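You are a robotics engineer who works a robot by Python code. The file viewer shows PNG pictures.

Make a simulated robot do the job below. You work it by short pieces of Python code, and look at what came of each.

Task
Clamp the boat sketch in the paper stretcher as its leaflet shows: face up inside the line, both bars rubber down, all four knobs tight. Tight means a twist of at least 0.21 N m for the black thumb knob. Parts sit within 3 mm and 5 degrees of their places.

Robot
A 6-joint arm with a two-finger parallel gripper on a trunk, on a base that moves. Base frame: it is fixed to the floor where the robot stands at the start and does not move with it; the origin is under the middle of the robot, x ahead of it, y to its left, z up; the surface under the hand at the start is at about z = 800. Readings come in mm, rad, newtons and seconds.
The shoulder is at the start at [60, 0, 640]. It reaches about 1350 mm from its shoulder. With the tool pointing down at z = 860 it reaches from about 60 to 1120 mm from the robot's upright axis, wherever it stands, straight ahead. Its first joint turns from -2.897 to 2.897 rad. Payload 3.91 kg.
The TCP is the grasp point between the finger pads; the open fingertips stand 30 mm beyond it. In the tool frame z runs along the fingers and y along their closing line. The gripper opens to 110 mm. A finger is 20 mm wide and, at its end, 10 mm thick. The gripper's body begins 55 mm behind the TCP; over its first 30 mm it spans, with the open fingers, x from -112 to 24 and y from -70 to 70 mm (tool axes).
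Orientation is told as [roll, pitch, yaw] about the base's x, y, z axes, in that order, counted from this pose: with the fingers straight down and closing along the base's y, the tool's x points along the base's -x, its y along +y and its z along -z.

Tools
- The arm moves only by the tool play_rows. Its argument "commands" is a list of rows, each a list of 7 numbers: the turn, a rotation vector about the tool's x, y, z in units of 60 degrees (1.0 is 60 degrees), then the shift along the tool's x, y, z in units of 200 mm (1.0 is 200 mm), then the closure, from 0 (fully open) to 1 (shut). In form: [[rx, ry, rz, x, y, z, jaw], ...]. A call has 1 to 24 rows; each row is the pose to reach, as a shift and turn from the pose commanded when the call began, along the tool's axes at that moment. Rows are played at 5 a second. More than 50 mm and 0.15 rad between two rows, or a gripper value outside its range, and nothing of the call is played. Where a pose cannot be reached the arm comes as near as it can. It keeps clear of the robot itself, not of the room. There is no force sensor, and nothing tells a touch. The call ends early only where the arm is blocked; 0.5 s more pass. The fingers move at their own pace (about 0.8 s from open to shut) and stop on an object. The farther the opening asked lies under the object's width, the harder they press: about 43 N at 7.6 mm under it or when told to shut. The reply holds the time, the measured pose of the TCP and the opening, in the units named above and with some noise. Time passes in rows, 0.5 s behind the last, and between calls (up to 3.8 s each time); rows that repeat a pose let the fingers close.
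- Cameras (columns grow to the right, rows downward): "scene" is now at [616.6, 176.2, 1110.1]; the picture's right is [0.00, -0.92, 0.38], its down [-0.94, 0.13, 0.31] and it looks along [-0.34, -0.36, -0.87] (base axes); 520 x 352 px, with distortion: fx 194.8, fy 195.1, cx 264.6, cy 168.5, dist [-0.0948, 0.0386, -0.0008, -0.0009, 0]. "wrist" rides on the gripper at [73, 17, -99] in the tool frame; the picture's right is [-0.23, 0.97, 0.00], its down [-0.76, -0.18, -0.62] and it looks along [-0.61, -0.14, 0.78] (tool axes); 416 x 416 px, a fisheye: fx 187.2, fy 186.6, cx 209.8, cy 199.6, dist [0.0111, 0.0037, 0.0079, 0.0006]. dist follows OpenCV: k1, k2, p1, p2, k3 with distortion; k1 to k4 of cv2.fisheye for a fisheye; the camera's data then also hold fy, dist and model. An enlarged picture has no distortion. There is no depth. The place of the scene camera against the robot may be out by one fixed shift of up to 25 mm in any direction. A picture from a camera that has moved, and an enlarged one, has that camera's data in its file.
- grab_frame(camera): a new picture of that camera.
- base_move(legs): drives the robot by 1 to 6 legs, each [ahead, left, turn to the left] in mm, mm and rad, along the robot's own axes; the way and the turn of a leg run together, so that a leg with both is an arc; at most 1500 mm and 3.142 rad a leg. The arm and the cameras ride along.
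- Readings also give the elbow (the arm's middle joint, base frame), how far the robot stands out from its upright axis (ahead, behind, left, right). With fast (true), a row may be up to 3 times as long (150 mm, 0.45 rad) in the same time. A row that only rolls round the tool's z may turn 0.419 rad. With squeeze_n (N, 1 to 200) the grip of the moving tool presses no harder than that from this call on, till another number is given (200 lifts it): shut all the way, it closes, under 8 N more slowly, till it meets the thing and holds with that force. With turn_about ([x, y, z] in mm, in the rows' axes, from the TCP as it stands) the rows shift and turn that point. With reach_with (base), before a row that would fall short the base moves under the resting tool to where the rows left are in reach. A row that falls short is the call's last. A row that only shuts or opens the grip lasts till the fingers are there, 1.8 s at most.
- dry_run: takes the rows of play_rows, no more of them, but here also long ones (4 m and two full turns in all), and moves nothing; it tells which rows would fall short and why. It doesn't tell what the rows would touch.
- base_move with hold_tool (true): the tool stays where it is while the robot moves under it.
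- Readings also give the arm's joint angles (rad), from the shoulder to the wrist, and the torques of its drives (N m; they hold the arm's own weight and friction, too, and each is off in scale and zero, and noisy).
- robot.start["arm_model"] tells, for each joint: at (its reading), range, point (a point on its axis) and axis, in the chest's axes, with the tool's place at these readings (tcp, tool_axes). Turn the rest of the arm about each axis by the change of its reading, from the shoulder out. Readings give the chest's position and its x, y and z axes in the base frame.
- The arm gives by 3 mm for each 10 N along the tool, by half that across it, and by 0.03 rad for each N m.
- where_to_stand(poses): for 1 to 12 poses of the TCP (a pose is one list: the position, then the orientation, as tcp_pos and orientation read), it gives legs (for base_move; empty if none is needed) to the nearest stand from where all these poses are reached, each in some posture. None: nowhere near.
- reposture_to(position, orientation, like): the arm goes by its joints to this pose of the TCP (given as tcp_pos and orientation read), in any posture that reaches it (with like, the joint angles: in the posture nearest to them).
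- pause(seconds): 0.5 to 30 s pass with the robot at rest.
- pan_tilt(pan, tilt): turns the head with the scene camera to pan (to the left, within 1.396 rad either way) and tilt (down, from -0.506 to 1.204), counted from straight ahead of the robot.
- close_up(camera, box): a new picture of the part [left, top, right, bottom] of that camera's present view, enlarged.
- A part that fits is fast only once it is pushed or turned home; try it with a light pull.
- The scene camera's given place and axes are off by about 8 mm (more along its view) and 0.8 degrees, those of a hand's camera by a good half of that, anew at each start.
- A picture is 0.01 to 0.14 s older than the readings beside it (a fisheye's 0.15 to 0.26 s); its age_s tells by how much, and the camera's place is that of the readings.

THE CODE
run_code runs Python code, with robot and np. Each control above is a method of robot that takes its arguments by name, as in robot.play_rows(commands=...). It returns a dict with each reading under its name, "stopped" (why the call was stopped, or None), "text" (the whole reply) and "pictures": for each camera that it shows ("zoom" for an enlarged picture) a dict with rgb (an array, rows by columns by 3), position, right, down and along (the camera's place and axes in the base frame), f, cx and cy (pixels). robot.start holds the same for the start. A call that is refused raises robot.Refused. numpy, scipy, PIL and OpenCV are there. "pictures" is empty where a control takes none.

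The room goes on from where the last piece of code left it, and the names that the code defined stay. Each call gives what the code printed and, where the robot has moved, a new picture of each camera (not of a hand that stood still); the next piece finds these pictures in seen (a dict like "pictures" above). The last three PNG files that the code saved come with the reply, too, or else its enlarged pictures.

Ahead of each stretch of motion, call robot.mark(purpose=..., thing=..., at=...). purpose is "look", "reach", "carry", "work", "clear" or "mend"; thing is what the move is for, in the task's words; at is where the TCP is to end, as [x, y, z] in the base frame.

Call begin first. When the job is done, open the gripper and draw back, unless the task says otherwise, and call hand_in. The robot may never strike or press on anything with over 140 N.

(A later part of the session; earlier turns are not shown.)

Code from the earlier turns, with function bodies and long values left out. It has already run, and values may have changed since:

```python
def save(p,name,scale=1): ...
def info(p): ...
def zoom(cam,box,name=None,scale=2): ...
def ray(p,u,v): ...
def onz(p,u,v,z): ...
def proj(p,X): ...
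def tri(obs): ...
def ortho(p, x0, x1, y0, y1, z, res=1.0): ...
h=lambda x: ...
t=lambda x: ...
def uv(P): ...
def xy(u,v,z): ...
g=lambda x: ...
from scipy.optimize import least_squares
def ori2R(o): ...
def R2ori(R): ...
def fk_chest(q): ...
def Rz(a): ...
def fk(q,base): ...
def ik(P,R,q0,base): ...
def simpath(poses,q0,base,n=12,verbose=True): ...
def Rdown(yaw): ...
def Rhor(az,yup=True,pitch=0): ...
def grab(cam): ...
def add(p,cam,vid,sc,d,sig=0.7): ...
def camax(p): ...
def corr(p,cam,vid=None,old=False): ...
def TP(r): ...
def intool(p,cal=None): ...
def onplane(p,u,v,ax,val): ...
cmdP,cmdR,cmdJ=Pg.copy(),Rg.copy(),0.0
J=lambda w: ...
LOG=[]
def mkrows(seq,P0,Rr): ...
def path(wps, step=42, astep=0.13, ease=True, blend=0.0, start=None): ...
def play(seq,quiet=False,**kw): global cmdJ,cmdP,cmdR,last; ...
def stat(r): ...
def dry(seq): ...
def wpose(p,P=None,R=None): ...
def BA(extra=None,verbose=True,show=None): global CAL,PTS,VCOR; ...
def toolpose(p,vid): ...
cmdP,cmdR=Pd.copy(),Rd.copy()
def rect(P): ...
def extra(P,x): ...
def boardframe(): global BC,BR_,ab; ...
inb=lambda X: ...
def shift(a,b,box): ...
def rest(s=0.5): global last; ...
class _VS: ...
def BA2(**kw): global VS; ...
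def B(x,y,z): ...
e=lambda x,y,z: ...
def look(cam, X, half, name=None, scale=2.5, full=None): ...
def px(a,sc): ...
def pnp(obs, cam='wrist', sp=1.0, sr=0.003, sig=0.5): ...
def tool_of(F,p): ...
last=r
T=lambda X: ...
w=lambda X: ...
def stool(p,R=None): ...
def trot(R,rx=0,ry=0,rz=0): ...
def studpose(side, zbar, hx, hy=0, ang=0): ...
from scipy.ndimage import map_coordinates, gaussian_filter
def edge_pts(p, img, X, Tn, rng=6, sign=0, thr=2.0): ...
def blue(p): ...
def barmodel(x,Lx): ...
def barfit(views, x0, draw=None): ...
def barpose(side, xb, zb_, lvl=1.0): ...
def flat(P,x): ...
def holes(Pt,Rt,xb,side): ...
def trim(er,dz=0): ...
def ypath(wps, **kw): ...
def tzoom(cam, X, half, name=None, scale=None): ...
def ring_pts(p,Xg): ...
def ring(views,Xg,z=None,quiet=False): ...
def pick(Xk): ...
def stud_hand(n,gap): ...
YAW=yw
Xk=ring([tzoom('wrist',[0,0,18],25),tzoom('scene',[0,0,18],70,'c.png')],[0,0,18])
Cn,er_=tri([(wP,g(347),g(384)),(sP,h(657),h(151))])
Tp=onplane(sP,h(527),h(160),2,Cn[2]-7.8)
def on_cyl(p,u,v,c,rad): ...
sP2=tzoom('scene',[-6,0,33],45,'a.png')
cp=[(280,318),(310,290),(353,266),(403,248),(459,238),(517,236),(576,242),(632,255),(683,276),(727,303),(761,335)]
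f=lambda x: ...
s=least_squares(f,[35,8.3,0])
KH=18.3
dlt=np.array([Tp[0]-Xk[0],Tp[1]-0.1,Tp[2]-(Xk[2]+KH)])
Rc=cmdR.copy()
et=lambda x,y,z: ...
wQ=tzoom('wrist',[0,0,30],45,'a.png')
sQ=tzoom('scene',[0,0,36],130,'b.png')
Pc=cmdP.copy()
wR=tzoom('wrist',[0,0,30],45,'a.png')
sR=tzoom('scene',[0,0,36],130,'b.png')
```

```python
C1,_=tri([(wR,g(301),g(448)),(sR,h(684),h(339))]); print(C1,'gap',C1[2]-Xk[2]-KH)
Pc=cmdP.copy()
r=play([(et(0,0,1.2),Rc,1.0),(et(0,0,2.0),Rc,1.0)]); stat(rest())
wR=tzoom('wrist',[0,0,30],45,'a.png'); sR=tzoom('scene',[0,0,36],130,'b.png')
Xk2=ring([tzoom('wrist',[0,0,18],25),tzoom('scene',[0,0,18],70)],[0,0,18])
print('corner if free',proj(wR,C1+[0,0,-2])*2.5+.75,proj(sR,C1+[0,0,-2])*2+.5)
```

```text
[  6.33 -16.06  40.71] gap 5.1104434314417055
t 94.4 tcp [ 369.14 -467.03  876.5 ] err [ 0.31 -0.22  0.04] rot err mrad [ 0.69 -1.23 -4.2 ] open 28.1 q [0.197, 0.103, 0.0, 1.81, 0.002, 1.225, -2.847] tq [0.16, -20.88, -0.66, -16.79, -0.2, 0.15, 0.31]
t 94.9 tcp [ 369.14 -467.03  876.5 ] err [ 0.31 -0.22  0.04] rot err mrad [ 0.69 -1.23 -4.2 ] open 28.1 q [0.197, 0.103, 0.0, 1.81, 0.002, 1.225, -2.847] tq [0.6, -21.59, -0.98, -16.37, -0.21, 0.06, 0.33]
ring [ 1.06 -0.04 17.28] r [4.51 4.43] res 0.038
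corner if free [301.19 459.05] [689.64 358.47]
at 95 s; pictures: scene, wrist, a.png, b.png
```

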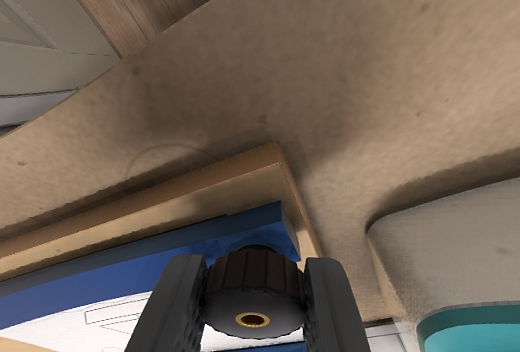

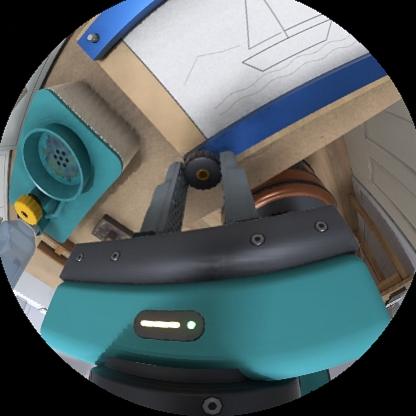

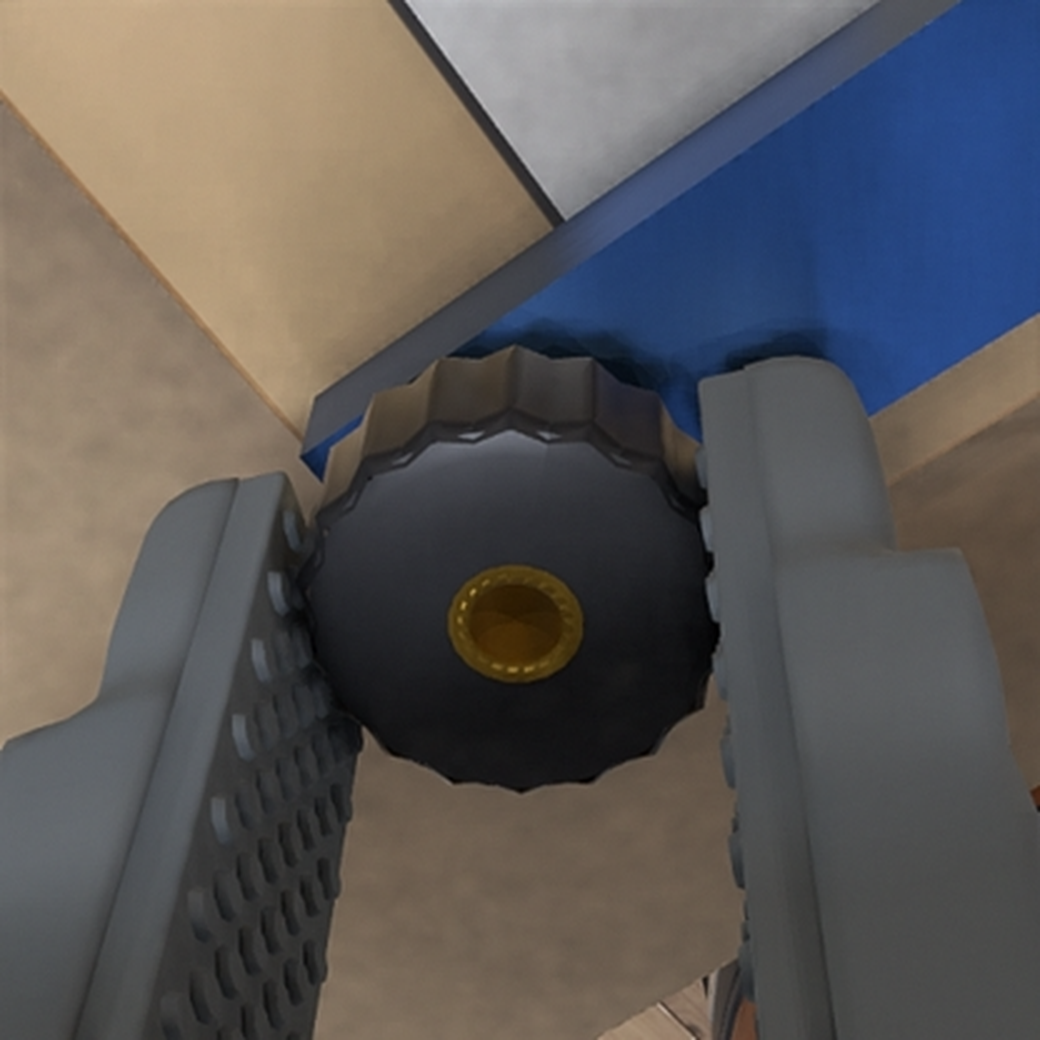

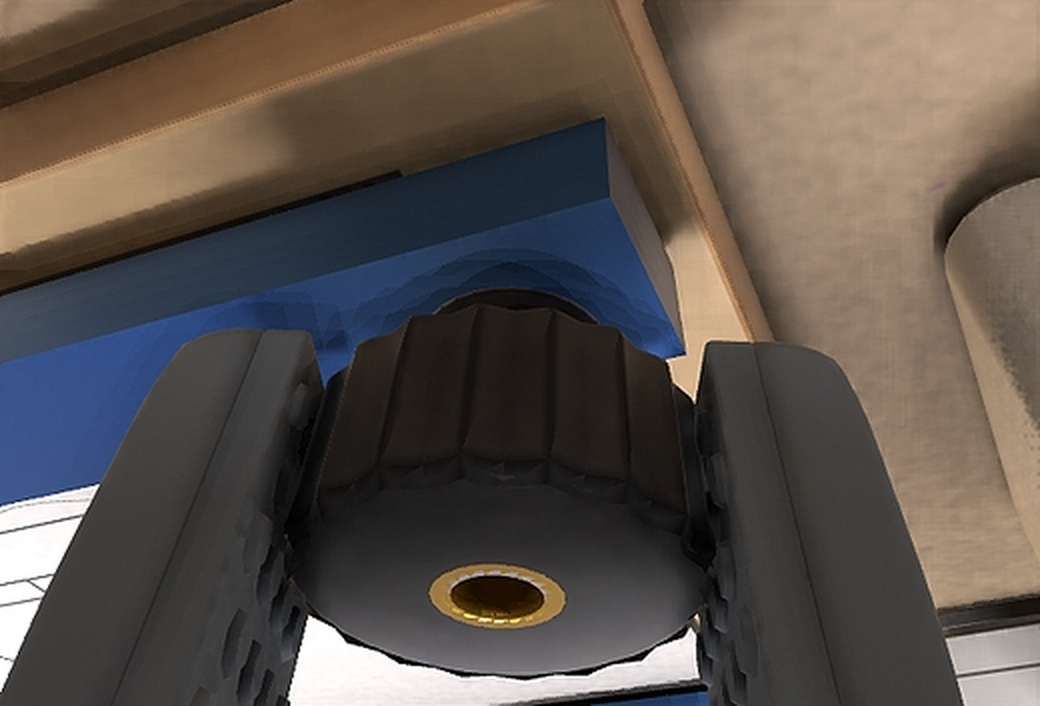

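```python
def spin(ang,feed,c=(0,0),jaw=None,pre=(),post=(),n=None,quiet=False,shift=(0,0),**kw):
    # roll about the tool's z through the tool point c by ang, sinking by feed; pre/post: jaw values of rows at rest
    global cmdP,cmdR,cmdJ,last,YAW
    jaw=cmdJ if jaw is None else jaw; n=n or int(np.ceil(abs(ang)/0.41)); c=np.array([c[0],c[1],0.]); rows=[[0,0,0,0,0,0,float(j)] for j in pre]
    for k in range(1,n+1):
        a=ang*k/n; d=c-Rz(a)@c+np.array([shift[0],shift[1],feed])*k/n
        rows.append([0,0,float(a/np.radians(60)),*map(float,d/200),float(jaw)])
    rows+=[rows[-1][:6]+[float(j)] for j in post]
    try: r=robot.play_rows(commands=rows,**kw)
    except robot.Refused as ex:
        print('refused:',str(ex)[:200]); r=robot.play_rows(commands=rows,fast=True,**kw)
    cmdP=cmdP+cmdR@d; cmdR=cmdR@Rz(ang); cmdJ=rows[-1][6]; YAW-=ang; last=r; LOG.append(r['text'])
    if r['stopped']: print('!!',r['text'])
    if not quiet: stat(r)
    return r
C2,_=tri([(wR,g(300),g(456)),(sR,h(685),h(355))]); print(C2,'gap',C2[2]-Xk[2]-KH)
robot.mark(purpose='work',thing='black thumb knob',at=(cmdP+[0,0,-3.5]).tolist())
r=spin(5.72,1.7,c=(1.07,0),squeeze_n=14); stat(rest())
wS=tzoom('wrist',[0,0,30],45,'a.png'); sS=tzoom('scene',[0,0,36],130,'b.png')
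Xk2=ring([tzoom('wrist',[0,0,18],25),tzoom('scene',[0,0,18],70)],[0,0,18])
```

```text
[  6.45 -15.93  39.08] gap 3.487567334242403
t 98.3 tcp [ 368.65 -465.82  876.2 ] err [-0.08  1.57  1.44] rot err mrad [-2.95 -4.03  4.8 ] open 28.6 q [0.197, 0.101, 0.0, 1.813, -0.002, 1.22, 2.868] tq [0.08, -20.67, -0.81, -15.61, -0.16, 0.3, 0.45]
t 98.8 tcp [ 368.65 -465.82  876.2 ] err [-0.08  1.57  1.44] rot err mrad [-2.96 -4.03  2.8 ] open 28.6 q [0.197, 0.101, 0.0, 1.813, -0.002, 1.22, 2.869] tq [0.79, -20.65, -1.22, -15.82, -0.3, 0.26, 0.4]
ring [ 1.04  0.03 17.29] r [4.5  4.64] res 0.100
at 99 s; pictures: scene, wrist, a.png, b.png
```

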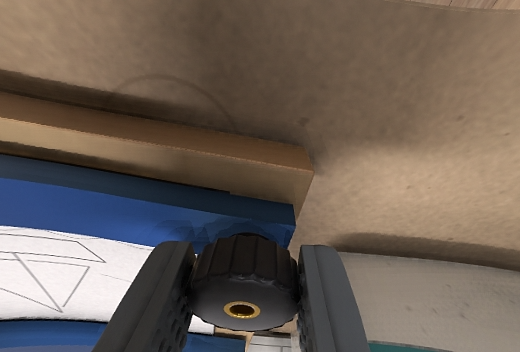

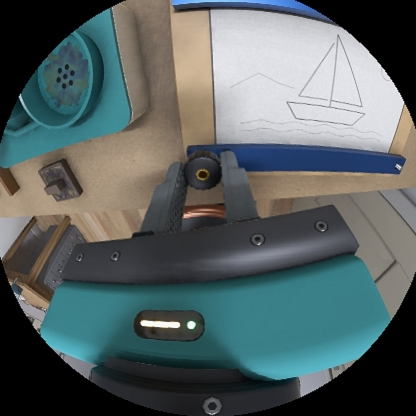

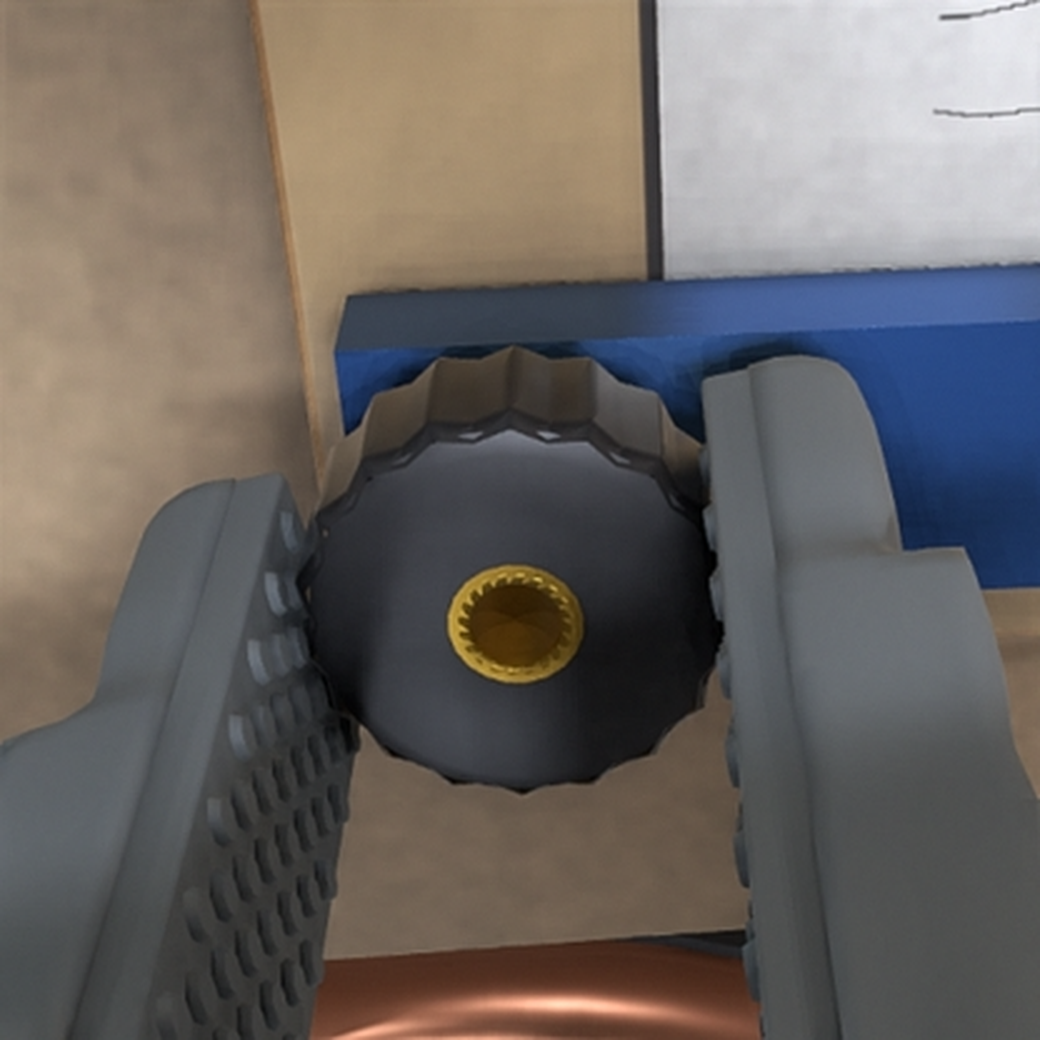

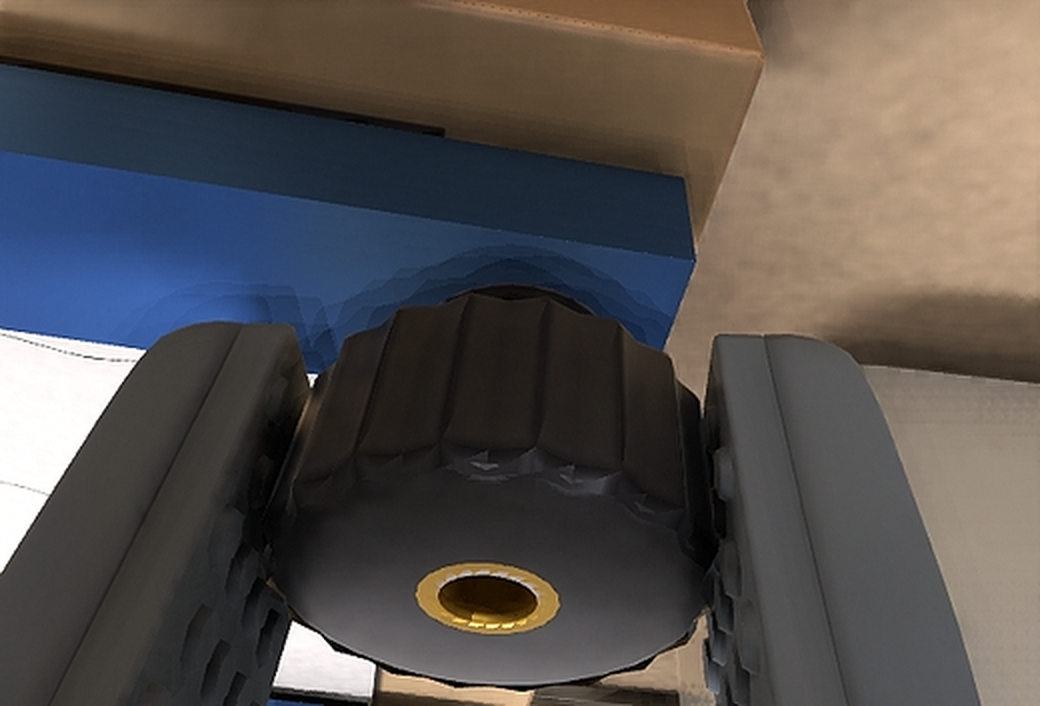

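```python
def gap2(w_,a,s_,b,Xk):
    f=lambda z:np.linalg.norm(onplane(w_,g(a[0]),g(a[1]),2,z[0])-onplane(s_,h(b[0]),h(b[1]),2,z[0]))-21.9
    z=least_squares(f,[38.]).x[0]; A=onplane(w_,g(a[0]),g(a[1]),2,z); B_=onplane(s_,h(b[0]),h(b[1]),2,z); print(A,B_,'gap',z-Xk[2]-KH); return z
print('before',end=' '); gap2(wR,(300,456),sR,(609,198),Xk)
print('after',end=' '); gap2(wS,(334,351),sS,(696,260),Xk2)
```

```text
before [  6.35 -16.21  39.24] [-13.77  -7.56  39.24] gap 3.646956760420178
after [ 14.1  -10.95  38.25] [ -7.5  -14.51  38.25] gap 2.656758893435498
at 99 s; pictures: none, as the robot has not moved
```

```python
def knob(zg=17.5,quiet=False): return ring([tzoom('wrist',[0,0,zg],25),tzoom('scene',[0,0,zg],70)],[0,0,zg],quiet=quiet)
r=spin(-5.72,-1.2,jaw=J(37),pre=[J(37)],shift=(1.07,0))
Xk=knob()
wS=tzoom('wrist',[0,0,30],45,'a.png'); sS=tzoom('scene',[0,0,36],130,'b.png')
```

```text
t 102.7 tcp [ 368.81 -467.17  876.3 ] err [-0.98  0.1   0.34] rot err mrad [-2.25  6.85 -1.18] open 36.8 q [0.195, 0.106, 0.0, 1.808, -0.002, 1.229, -2.847] tq [-0.85, -22.35, -1.81, -17.21, -0.3, 0.3, 0.39]
ring [ 0.47  0.56 16.8 ] r [4.5  4.47] res 0.095
at 103 s; pictures: scene, wrist, a.png, b.png
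```

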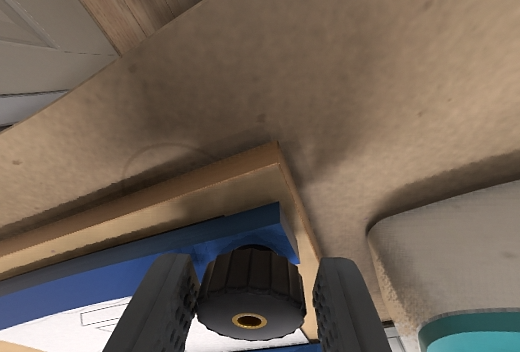

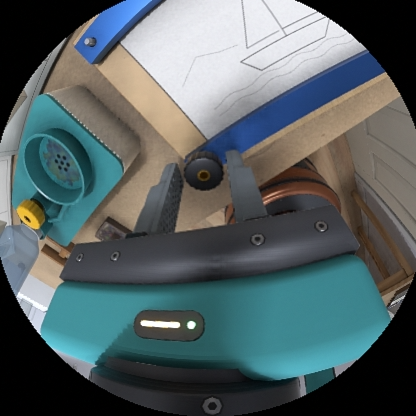

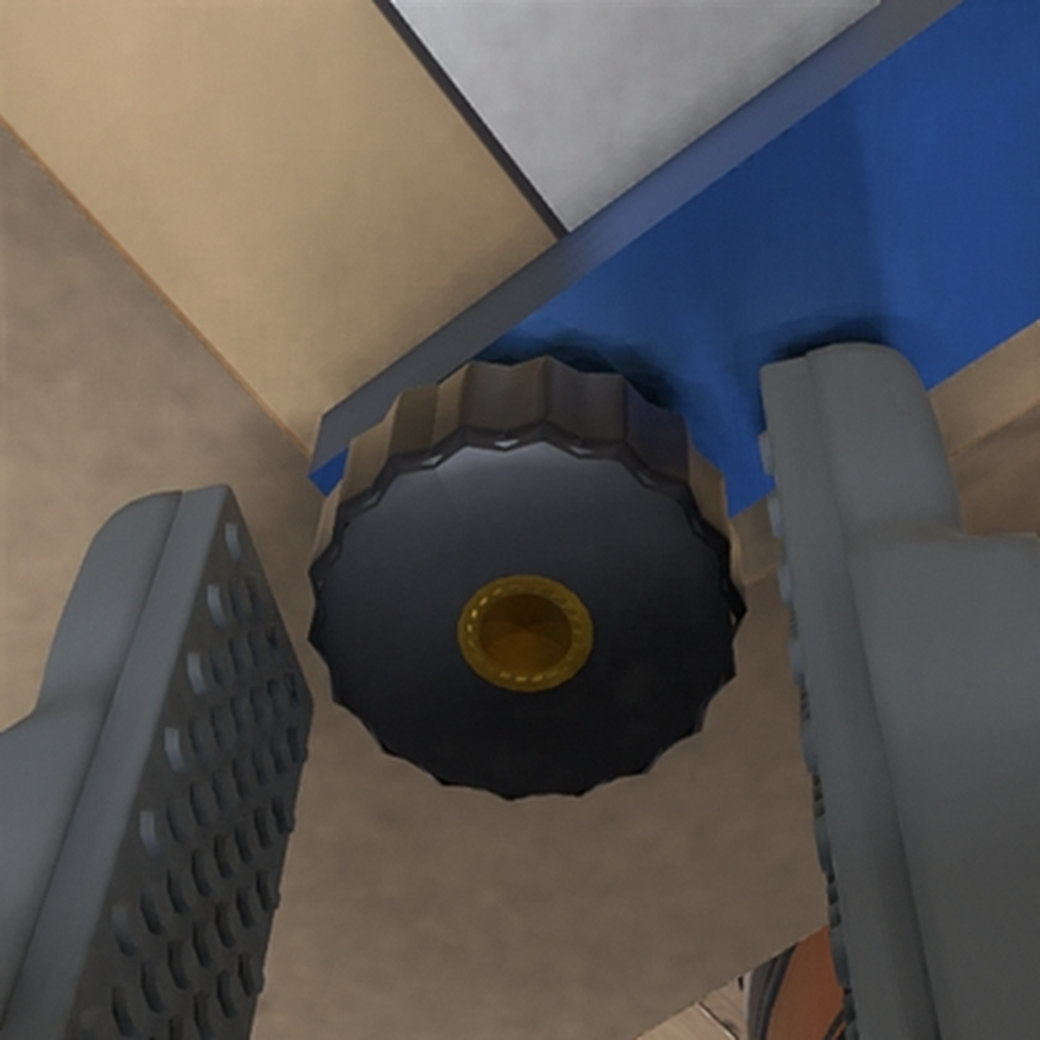

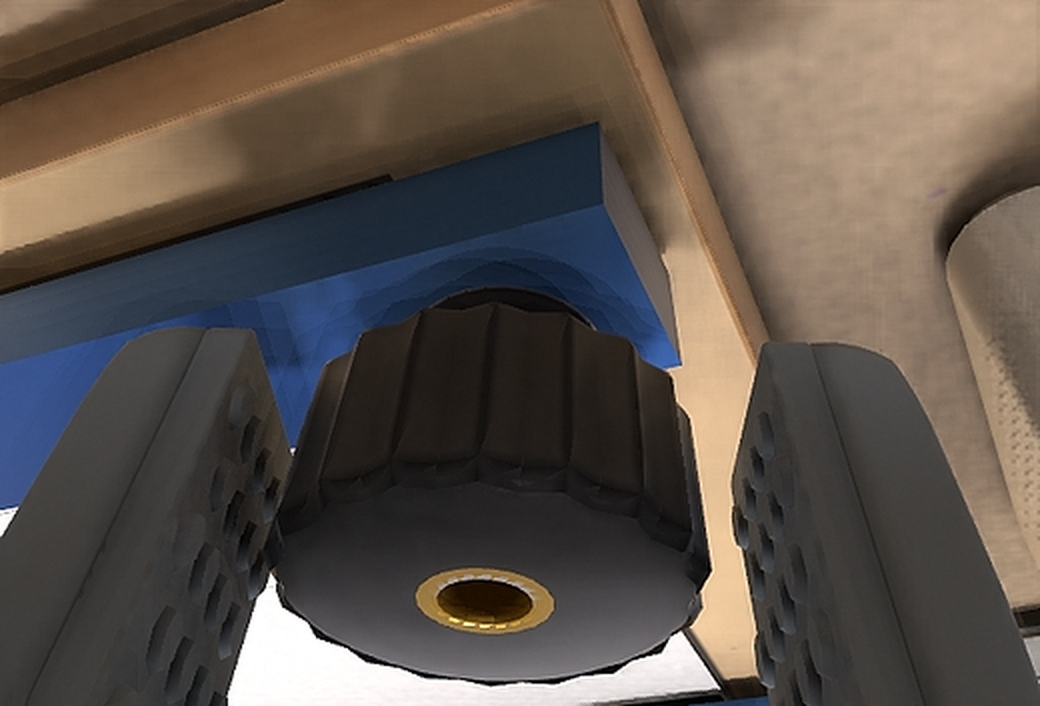

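```python
def stroke(ang,Xk,feed=None,sq=14,quiet=False,dz=0.0):
    # centre on the knob, shut, and turn clockwise by ang while following the thread
    global cmdP,cmdR,cmdJ,last,YAW
    feed=ang/(2*np.pi)*1.0 if feed is None else feed; n=int(np.ceil(abs(ang)/0.41)); o=np.array([Xk[0],Xk[1],dz]); rows=[]
    if np.linalg.norm(o)>0.3: rows.append([0,0,0,*map(float,o/200),float(cmdJ)])
    else: o=np.zeros(3)
    rows.append([0,0,0,*map(float,o/200),1.0])
    for k in range(1,n+1):
        d=o+[0,0,feed*k/n]; rows.append([0,0,float(ang*k/n/np.radians(60)),*map(float,d/200),1.0])
    r=robot.play_rows(commands=rows,squeeze_n=sq)
    cmdP=cmdP+cmdR@d; cmdR=cmdR@Rz(ang); cmdJ=1.0; YAW-=ang; last=r; LOG.append(r['text'])
    if r['stopped']: print('!!',r['text'])
    if not quiet: stat(r)
    return r
def back(ang,quiet=True): return spin(-ang,0,jaw=J(37),pre=[J(37)],quiet=quiet)
r=stroke(5.72,Xk); knob()
r=back(5.72); Xk=knob()
r=stroke(5.72,Xk); stat(rest()); Xk2=knob()
wS=tzoom('wrist',[0,0,30],45,'a.png'); sS=tzoom('scene',[0,0,36],130,'b.png')
```

```text
t 107.2 tcp [ 370.84 -466.63  874.4 ] err [ 0.87  1.35 -0.65] rot err mrad [ 0.86 -2.87 -3.2 ] open 28.3 q [0.197, 0.105, 0.0, 1.812, 0.0, 1.218, 2.875] tq [2.2, -22.0, -1.0, -17.46, -0.5, 0.02, 0.4]
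ring [-0.02  0.01 16.69] r [4.49 4.6 ] res 0.091
ring [ 0.27 -0.51 17.11] r [4.52 4.53] res 0.024
t 115.5 tcp [ 370.24 -466.01  874.4 ] err [-0.19  1.63  0.26] rot err mrad [-2.1   3.55 -4.19] open 28.3 q [0.197, 0.108, 0.0, 1.81, 0.0, 1.225, 2.876] tq [1.34, -22.28, -0.64, -18.8, -0.21, -0.35, 0.37]
t 116.0 tcp [ 370.24 -466.01  874.4 ] err [-0.19  1.63  0.26] rot err mrad [-2.1   3.55 -4.19] open 28.3 q [0.197, 0.108, 0.0, 1.81, 0.0, 1.225, 2.876] tq [1.01, -21.87, -1.09, -17.59, -0.34, -0.46, 0.45]
ring [ 0.44  0.09 16.75] r [4.48 4.59] res 0.129
at 116 s; pictures: scene, wrist, a.png, b.png
```

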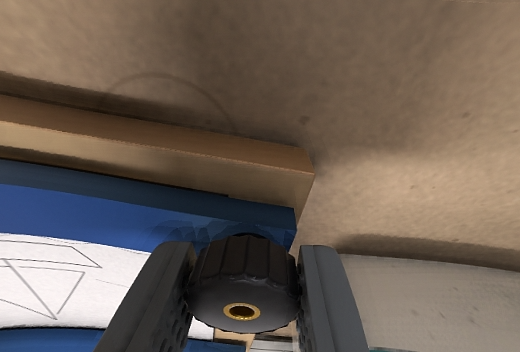

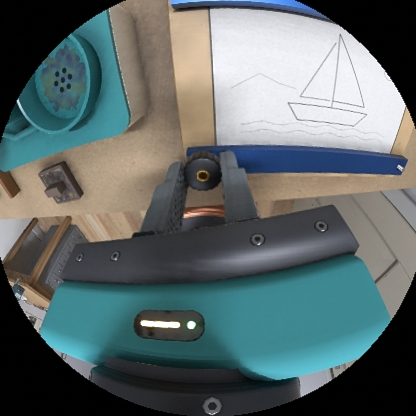

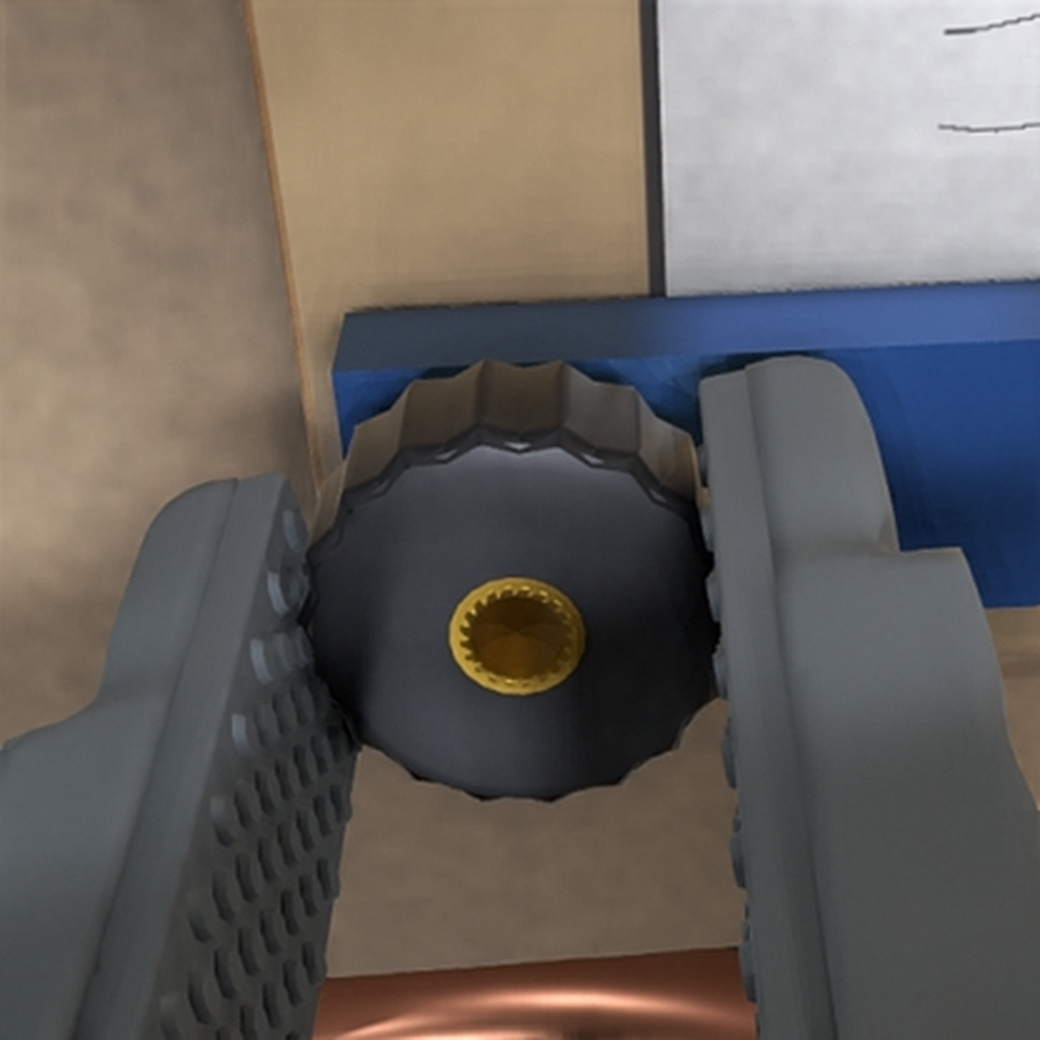

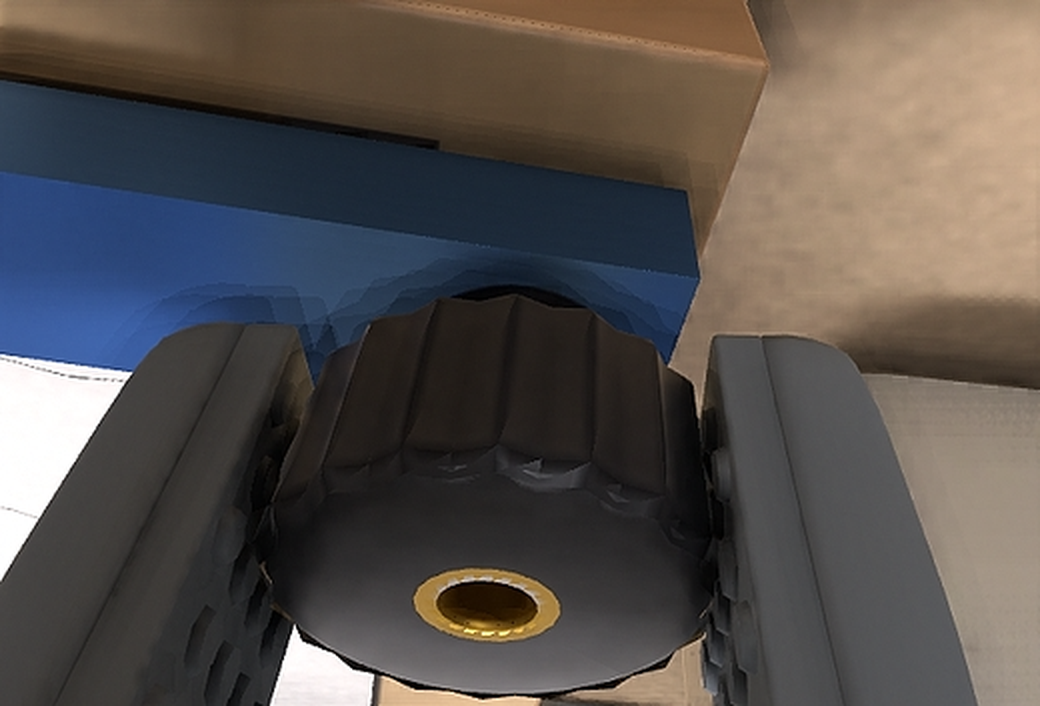

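```python
gap2(wS,(331,371),sS,(699,278),Xk2)
import re
def tq7(txt): return float(re.search(r'joint torques: \[(.*?)\]',txt).group(1).split(',')[-1])
print([tq7(x) for x in LOG])
free=[0.3,0.39,0.38,0.19,0.38,0.28,0.36,0.3,0.27,0.33,0.35,0.3,0.51,0.36,0.29,0.29,0.28,0.34,0.33,0.34,0.32,0.29,0.3,0.29,0.3,0.36,0.36,0.18,0.19,0.34,0.33,0.3,0.28,0.28,0.38,0.27,0.34,0.28,0.33,0.44,0.26,0.28,0.32,0.31,0.33,0.39]
print(np.mean(free),np.std(free))
def ribphase(Xk,p=None):
    p=p or tzoom('wrist',[0,0,18],30); im=gaussian_filter(p['rgb'].astype(float).mean(2),0.7)
    an=np.radians(np.arange(-55,75,0.5)); out=0
    for dz in (4,6,8):
        X=np.c_[Xk[0]+14.8*np.cos(an),Xk[1]+14.8*np.sin(an),np.full(len(an),Xk[2]+dz)]; q=proj(p,X); v=map_coordinates(im,[q[:,1],q[:,0]],order=1); out=out+v
    out=out-gaussian_filter(out,20); c=(out*np.hanning(len(an))*np.exp(-18j*an)).sum(); return float(np.degrees(-np.angle(c)/18)%20),float(abs(c))
print(ribphase(Xk2))
```

```text
[ 13.65 -11.07  35.9 ] [ -7.99 -14.45  35.9 ] gap 0.855450960917068
[0.19, 0.28, 0.1, 0.22, 0.14, 0.19, 0.29, 0.14, 0.28, 0.36, 0.27, 0.35, 0.51, 0.29, 0.28, 0.34, 0.34, 0.53, 0.37, 0.3, 0.3, 0.36, 0.18, 0.34, 0.3, 0.28, 0.38, 0.34, 0.28, 0.44, 0.28, 0.31, 0.45, 0.39, 0.4, 0.43, 0.37]
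0.31782608695652176 0.058603792853893034
(14.784488193666576, 776.7709739013387)
at 116 s; pictures: 282_zoom.png
```

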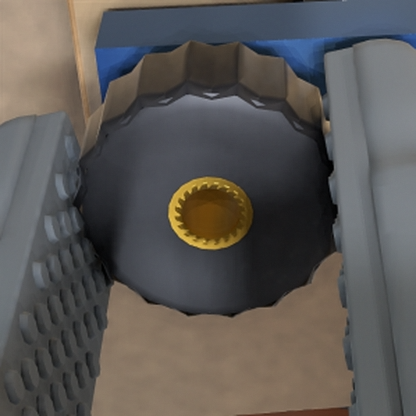

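```python
r=back(5.72,quiet=False); Xk=knob(); print(ribphase(Xk))
r=stroke(4.5,Xk); Xk2=knob(); print(ribphase(Xk2))
for i in range(3):
    r=spin(0.41,0.065); print(ribphase(Xk2))
    if r['joint torques'][6]>0.62: break
wS=tzoom('wrist',[0,0,30],45,'a.png'); sS=tzoom('scene',[0,0,36],130,'b.png')
```

```text
t 119.9 tcp [ 370.11 -466.19  874.6 ] err [-0.33  1.45  0.46] rot err mrad [ 3.32 -2.99  0.81] open 37.2 q [0.199, 0.105, 0.0, 1.813, 0.003, 1.216, -2.852] tq [-0.88, -22.68, -2.11, -16.91, -0.34, 0.25, 0.39]
ring [ 0.59 -0.65 16.96] r [4.5  4.52] res 0.062
(2.995332359962465, 1355.8324966427501)
t 123.6 tcp [ 371.04 -465.54  873.6 ] err [-0.21  1.77  0.18] rot err mrad [ 3.12  1.81 -6.19] open 28.0 q [0.197, 0.108, 0.0, 1.81, 0.003, 1.222, 1.655] tq [0.4, -21.63, -1.23, -18.82, -0.36, -0.38, 0.21]
ring [-0.33 -0.   17.47] r [4.57 4.62] res 0.077
(4.498653068001437, 1063.126458386338)
t 124.4 tcp [ 371.22 -465.68  873.6 ] err [-0.03  1.63  0.24] rot err mrad [ 4.03  1.32 -0.19] open 28.0 q [0.197, 0.108, 0.0, 1.81, 0.003, 1.22, 2.061] tq [3.48, -23.13, -1.44, -18.73, -0.54, -0.17, 0.37]
(3.2707455937065677, 999.8474846904082)
t 125.2 tcp [ 371.4  -465.81  873.5 ] err [0.15 1.5  0.21] rot err mrad [ 4.09 -1.8  -0.19] open 28.0 q [0.197, 0.108, 0.0, 1.81, 0.003, 1.218, 2.471] tq [3.53, -21.86, -1.11, -17.95, -0.68, 0.17, 0.33]
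(1.5361734334192132, 786.8636768011297)
t 126.0 tcp [ 371.46 -466.03  873.4 ] err [0.21 1.28 0.17] rot err mrad [ 4.4  -0.81 -2.19] open 28.0 q [0.197, 0.108, 0.0, 1.81, 0.005, 1.22, 2.88] tq [0.22, -21.85, -0.93, -18.75, -0.4, -0.38, 0.29]
(2.967024981161623, 635.0090551608668)
at 126 s; pictures: scene, wrist, a.png, b.png
```

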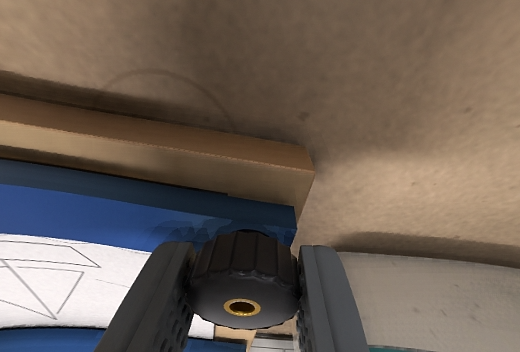

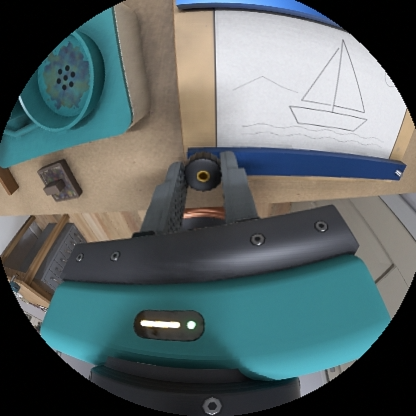

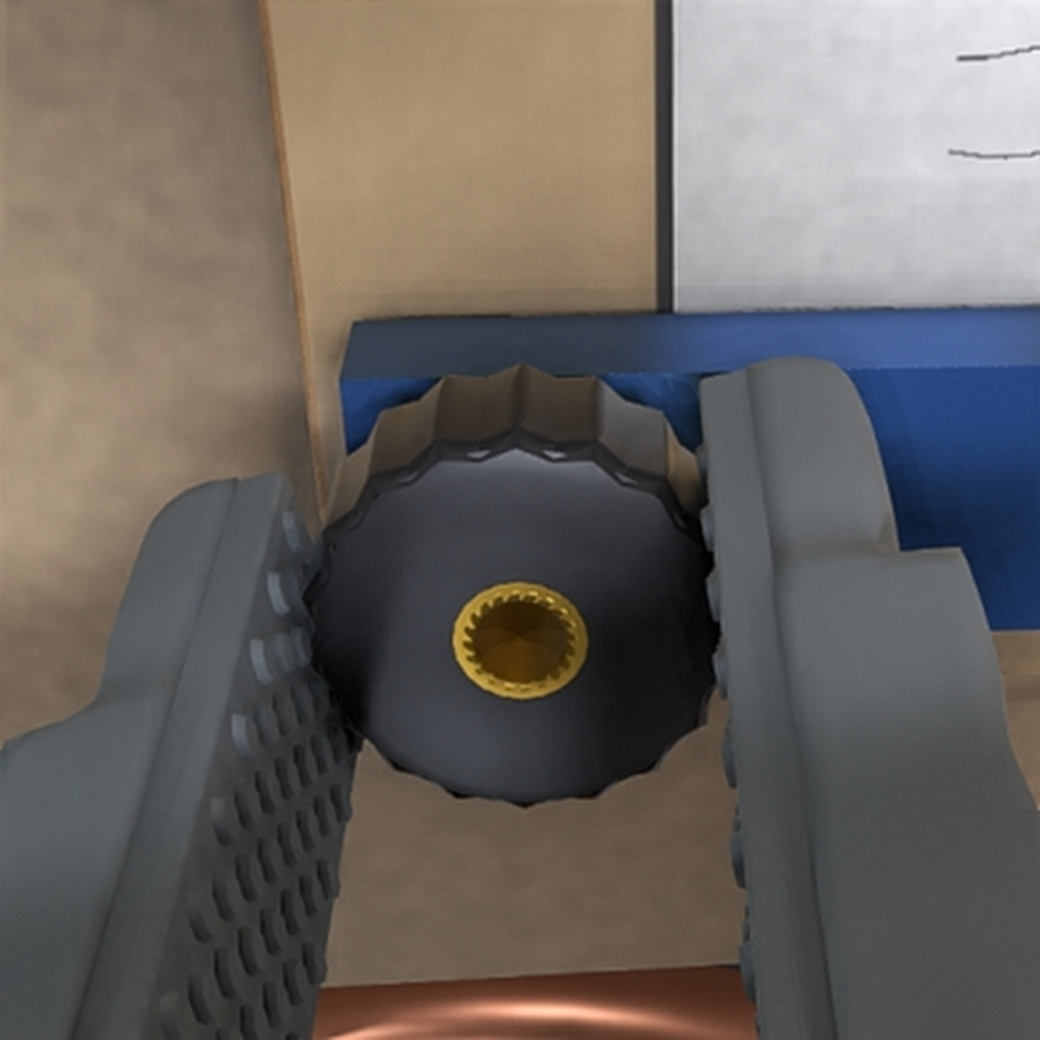

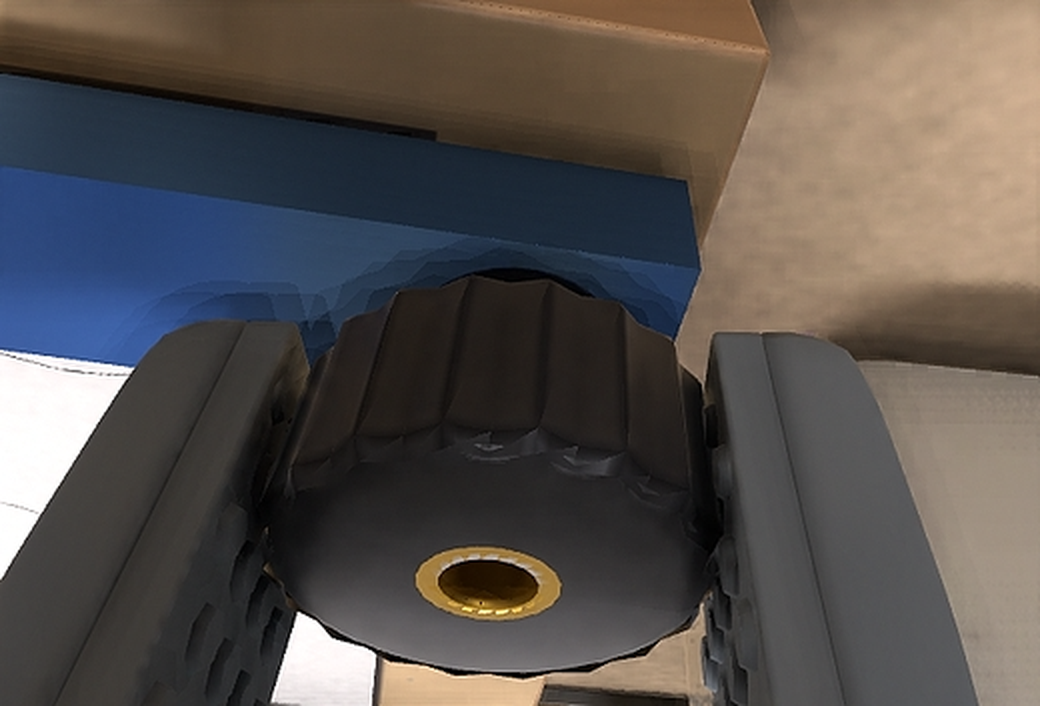

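```python
Xk2=knob(); gap2(wS,(340,378),sS,(701,269),Xk2)
r=back(3.3,quiet=False); Xk=knob(); print(ribphase(Xk))
r=stroke(0.82,Xk); Xk2=knob(); print(ribphase(Xk2))
for i in range(6):
    if r['joint torques'][6]>0.52: break
    r=spin(0.41,0.05); print(ribphase(Xk2))
wS=tzoom('wrist',[0,0,30],45,'a.png'); sS=tzoom('scene',[0,0,36],130,'b.png')
```

```text
ring [-0.34  0.12 17.41] r [4.48 4.57] res 0.123
[ 12.97 -10.62  35.97] [ -8.58 -14.55  35.97] gap 0.2630461605025367
t 128.9 tcp [ 371.87 -467.12  872.1 ] err [ 0.63  0.19 -1.13] rot err mrad [4.56 4.38 5.8 ] open 37.4 q [0.199, 0.11, 0.0, 1.808, 0.003, 1.223, -0.426] tq [0.5, -22.57, -1.56, -17.94, -0.04, 0.06, 0.31]
ring [ 0.9   0.76 16.89] r [4.52 4.57] res 0.097
(10.7695567707232, 1073.348365804973)
t 131.0 tcp [ 371.93 -467.33  872.9 ] err [ 1.75 -0.52 -0.2 ] rot err mrad [ 3.34  2.97 -1.2 ] open 28.4 q [0.197, 0.108, 0.0, 1.81, 0.003, 1.222, 0.401] tq [-0.05, -22.59, -0.73, -17.2, -0.29, 0.09, 0.36]
ring [ 0.37 -0.06 17.  ] r [4.53 4.55] res 0.024
(13.242393733235177, 1067.5681488554892)
t 131.8 tcp [ 371.84 -467.32  872.8 ] err [ 1.66 -0.5  -0.25] rot err mrad [2.83 1.41 2.8 ] open 28.4 q [0.199, 0.108, 0.0, 1.812, 0.005, 1.22, 0.806] tq [0.41, -24.55, -0.82, -18.12, -0.31, 0.3, 0.37]
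(13.29217077615987, 1141.6057019119412)
t 132.6 tcp [ 371.74 -467.3   872.7 ] err [ 1.56 -0.49 -0.3 ] rot err mrad [ 4.82 -1.34 -0.2 ] open 28.4 q [0.197, 0.106, 0.0, 1.812, 0.005, 1.218, 1.218] tq [-0.23, -22.85, -1.98, -16.74, -0.2, 0.46, 0.25]
(14.2707789945324, 1071.9272220368898)
t 133.4 tcp [ 371.74 -467.3   872.7 ] err [ 1.56 -0.49 -0.25] rot err mrad [ 2.96 -1.11  1.8 ] open 28.4 q [0.197, 0.106, 0.0, 1.813, 0.003, 1.216, 1.628] tq [-2.92, -22.97, -2.3, -16.71, 0.04, 0.24, 0.3]
(14.293886842610565, 1404.4689254859861)
t 134.2 tcp [ 371.74 -467.3   872.6 ] err [ 1.56 -0.49 -0.3 ] rot err mrad [ 3.18 -2.63  3.8 ] open 28.4 q [0.197, 0.106, 0.0, 1.813, 0.002, 1.216, 2.037] tq [-1.09, -22.19, -1.15, -16.9, -0.17, 0.18, 0.38]
(12.904541256110177, 868.0009889975146)
t 135.0 tcp [ 371.66 -467.18  872.6 ] err [ 1.48 -0.37 -0.25] rot err mrad [ 1.11 -4.33  1.8 ] open 28.4 q [0.197, 0.106, 0.0, 1.813, 0.0, 1.215, 2.45] tq [0.34, -22.14, -2.25, -16.91, -0.25, 0.66, 0.4]
(11.330471673557092, 806.7719620486882)
t 136.0 tcp [ 371.67 -467.08  872.5 ] err [ 1.49 -0.27 -0.3 ] rot err mrad [-2.62 -5.01  1.8 ] open 28.4 q [0.195, 0.106, 0.0, 1.813, -0.002, 1.213, 2.862] tq [-0.47, -22.39, -1.28, -16.59, -0.06, 0.42, 0.33]
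(12.488220055816823, 821.4480569753088)
at 136 s; pictures: scene, wrist, a.png, b.png
```

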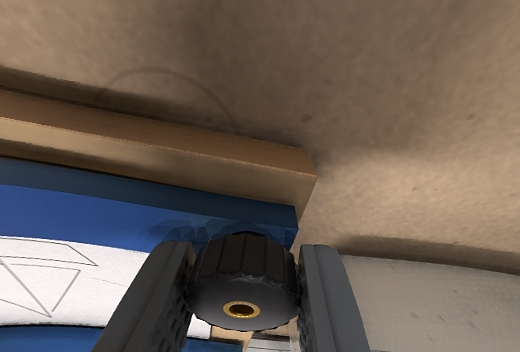

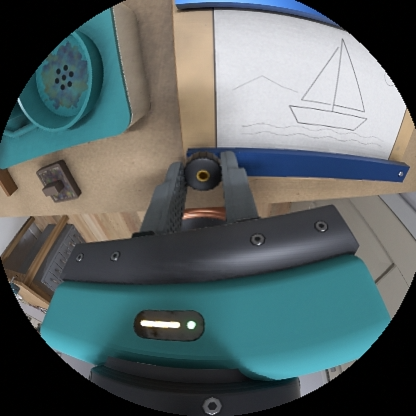

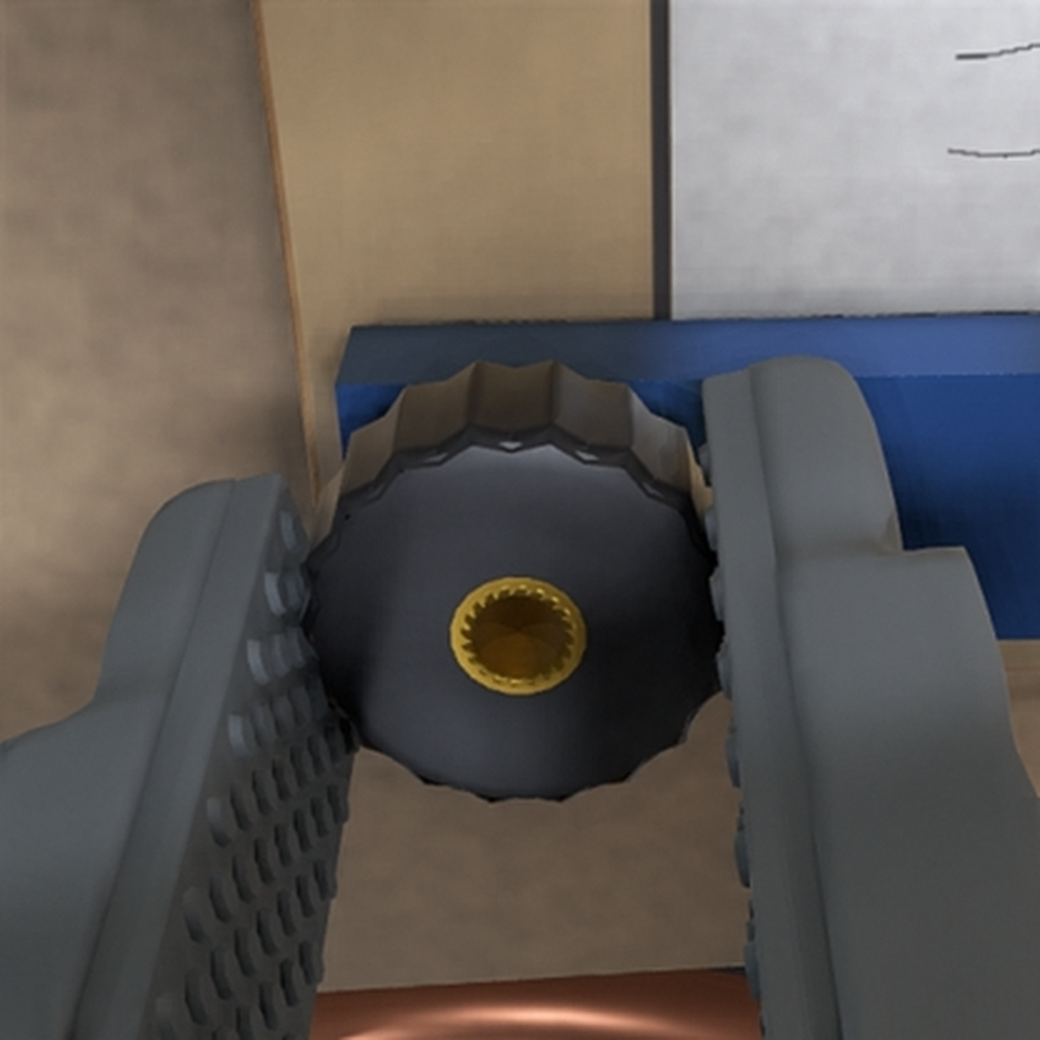

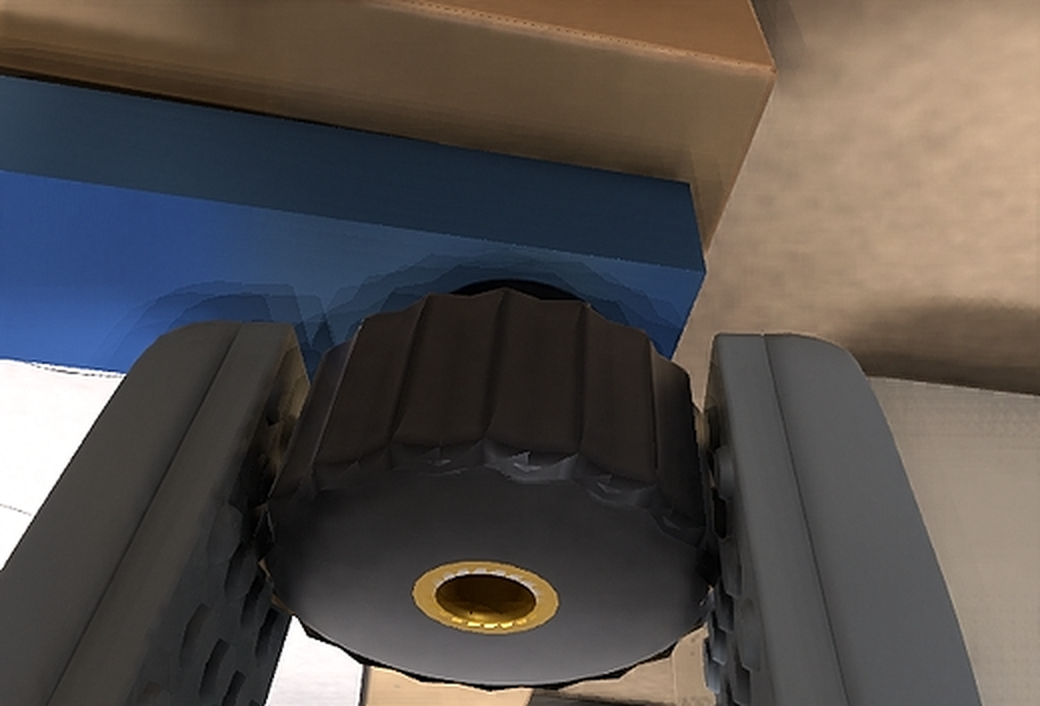

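```python
import inspect
print(cmdP, YAW, cmdJ)
w=grab('wrist'); s=grab('scene')
from PIL import Image
Image.fromarray(w['rgb']).resize((832,832),Image.LANCZOS).save('w.png')
Image.fromarray(s['rgb']).resize((1040,704),Image.LANCZOS).save('s.png')
```

```text
[ 447.68 -393.1   872.8 ] -2.838803022579282 1.0
at 136 s; pictures: w.png, s.png
```

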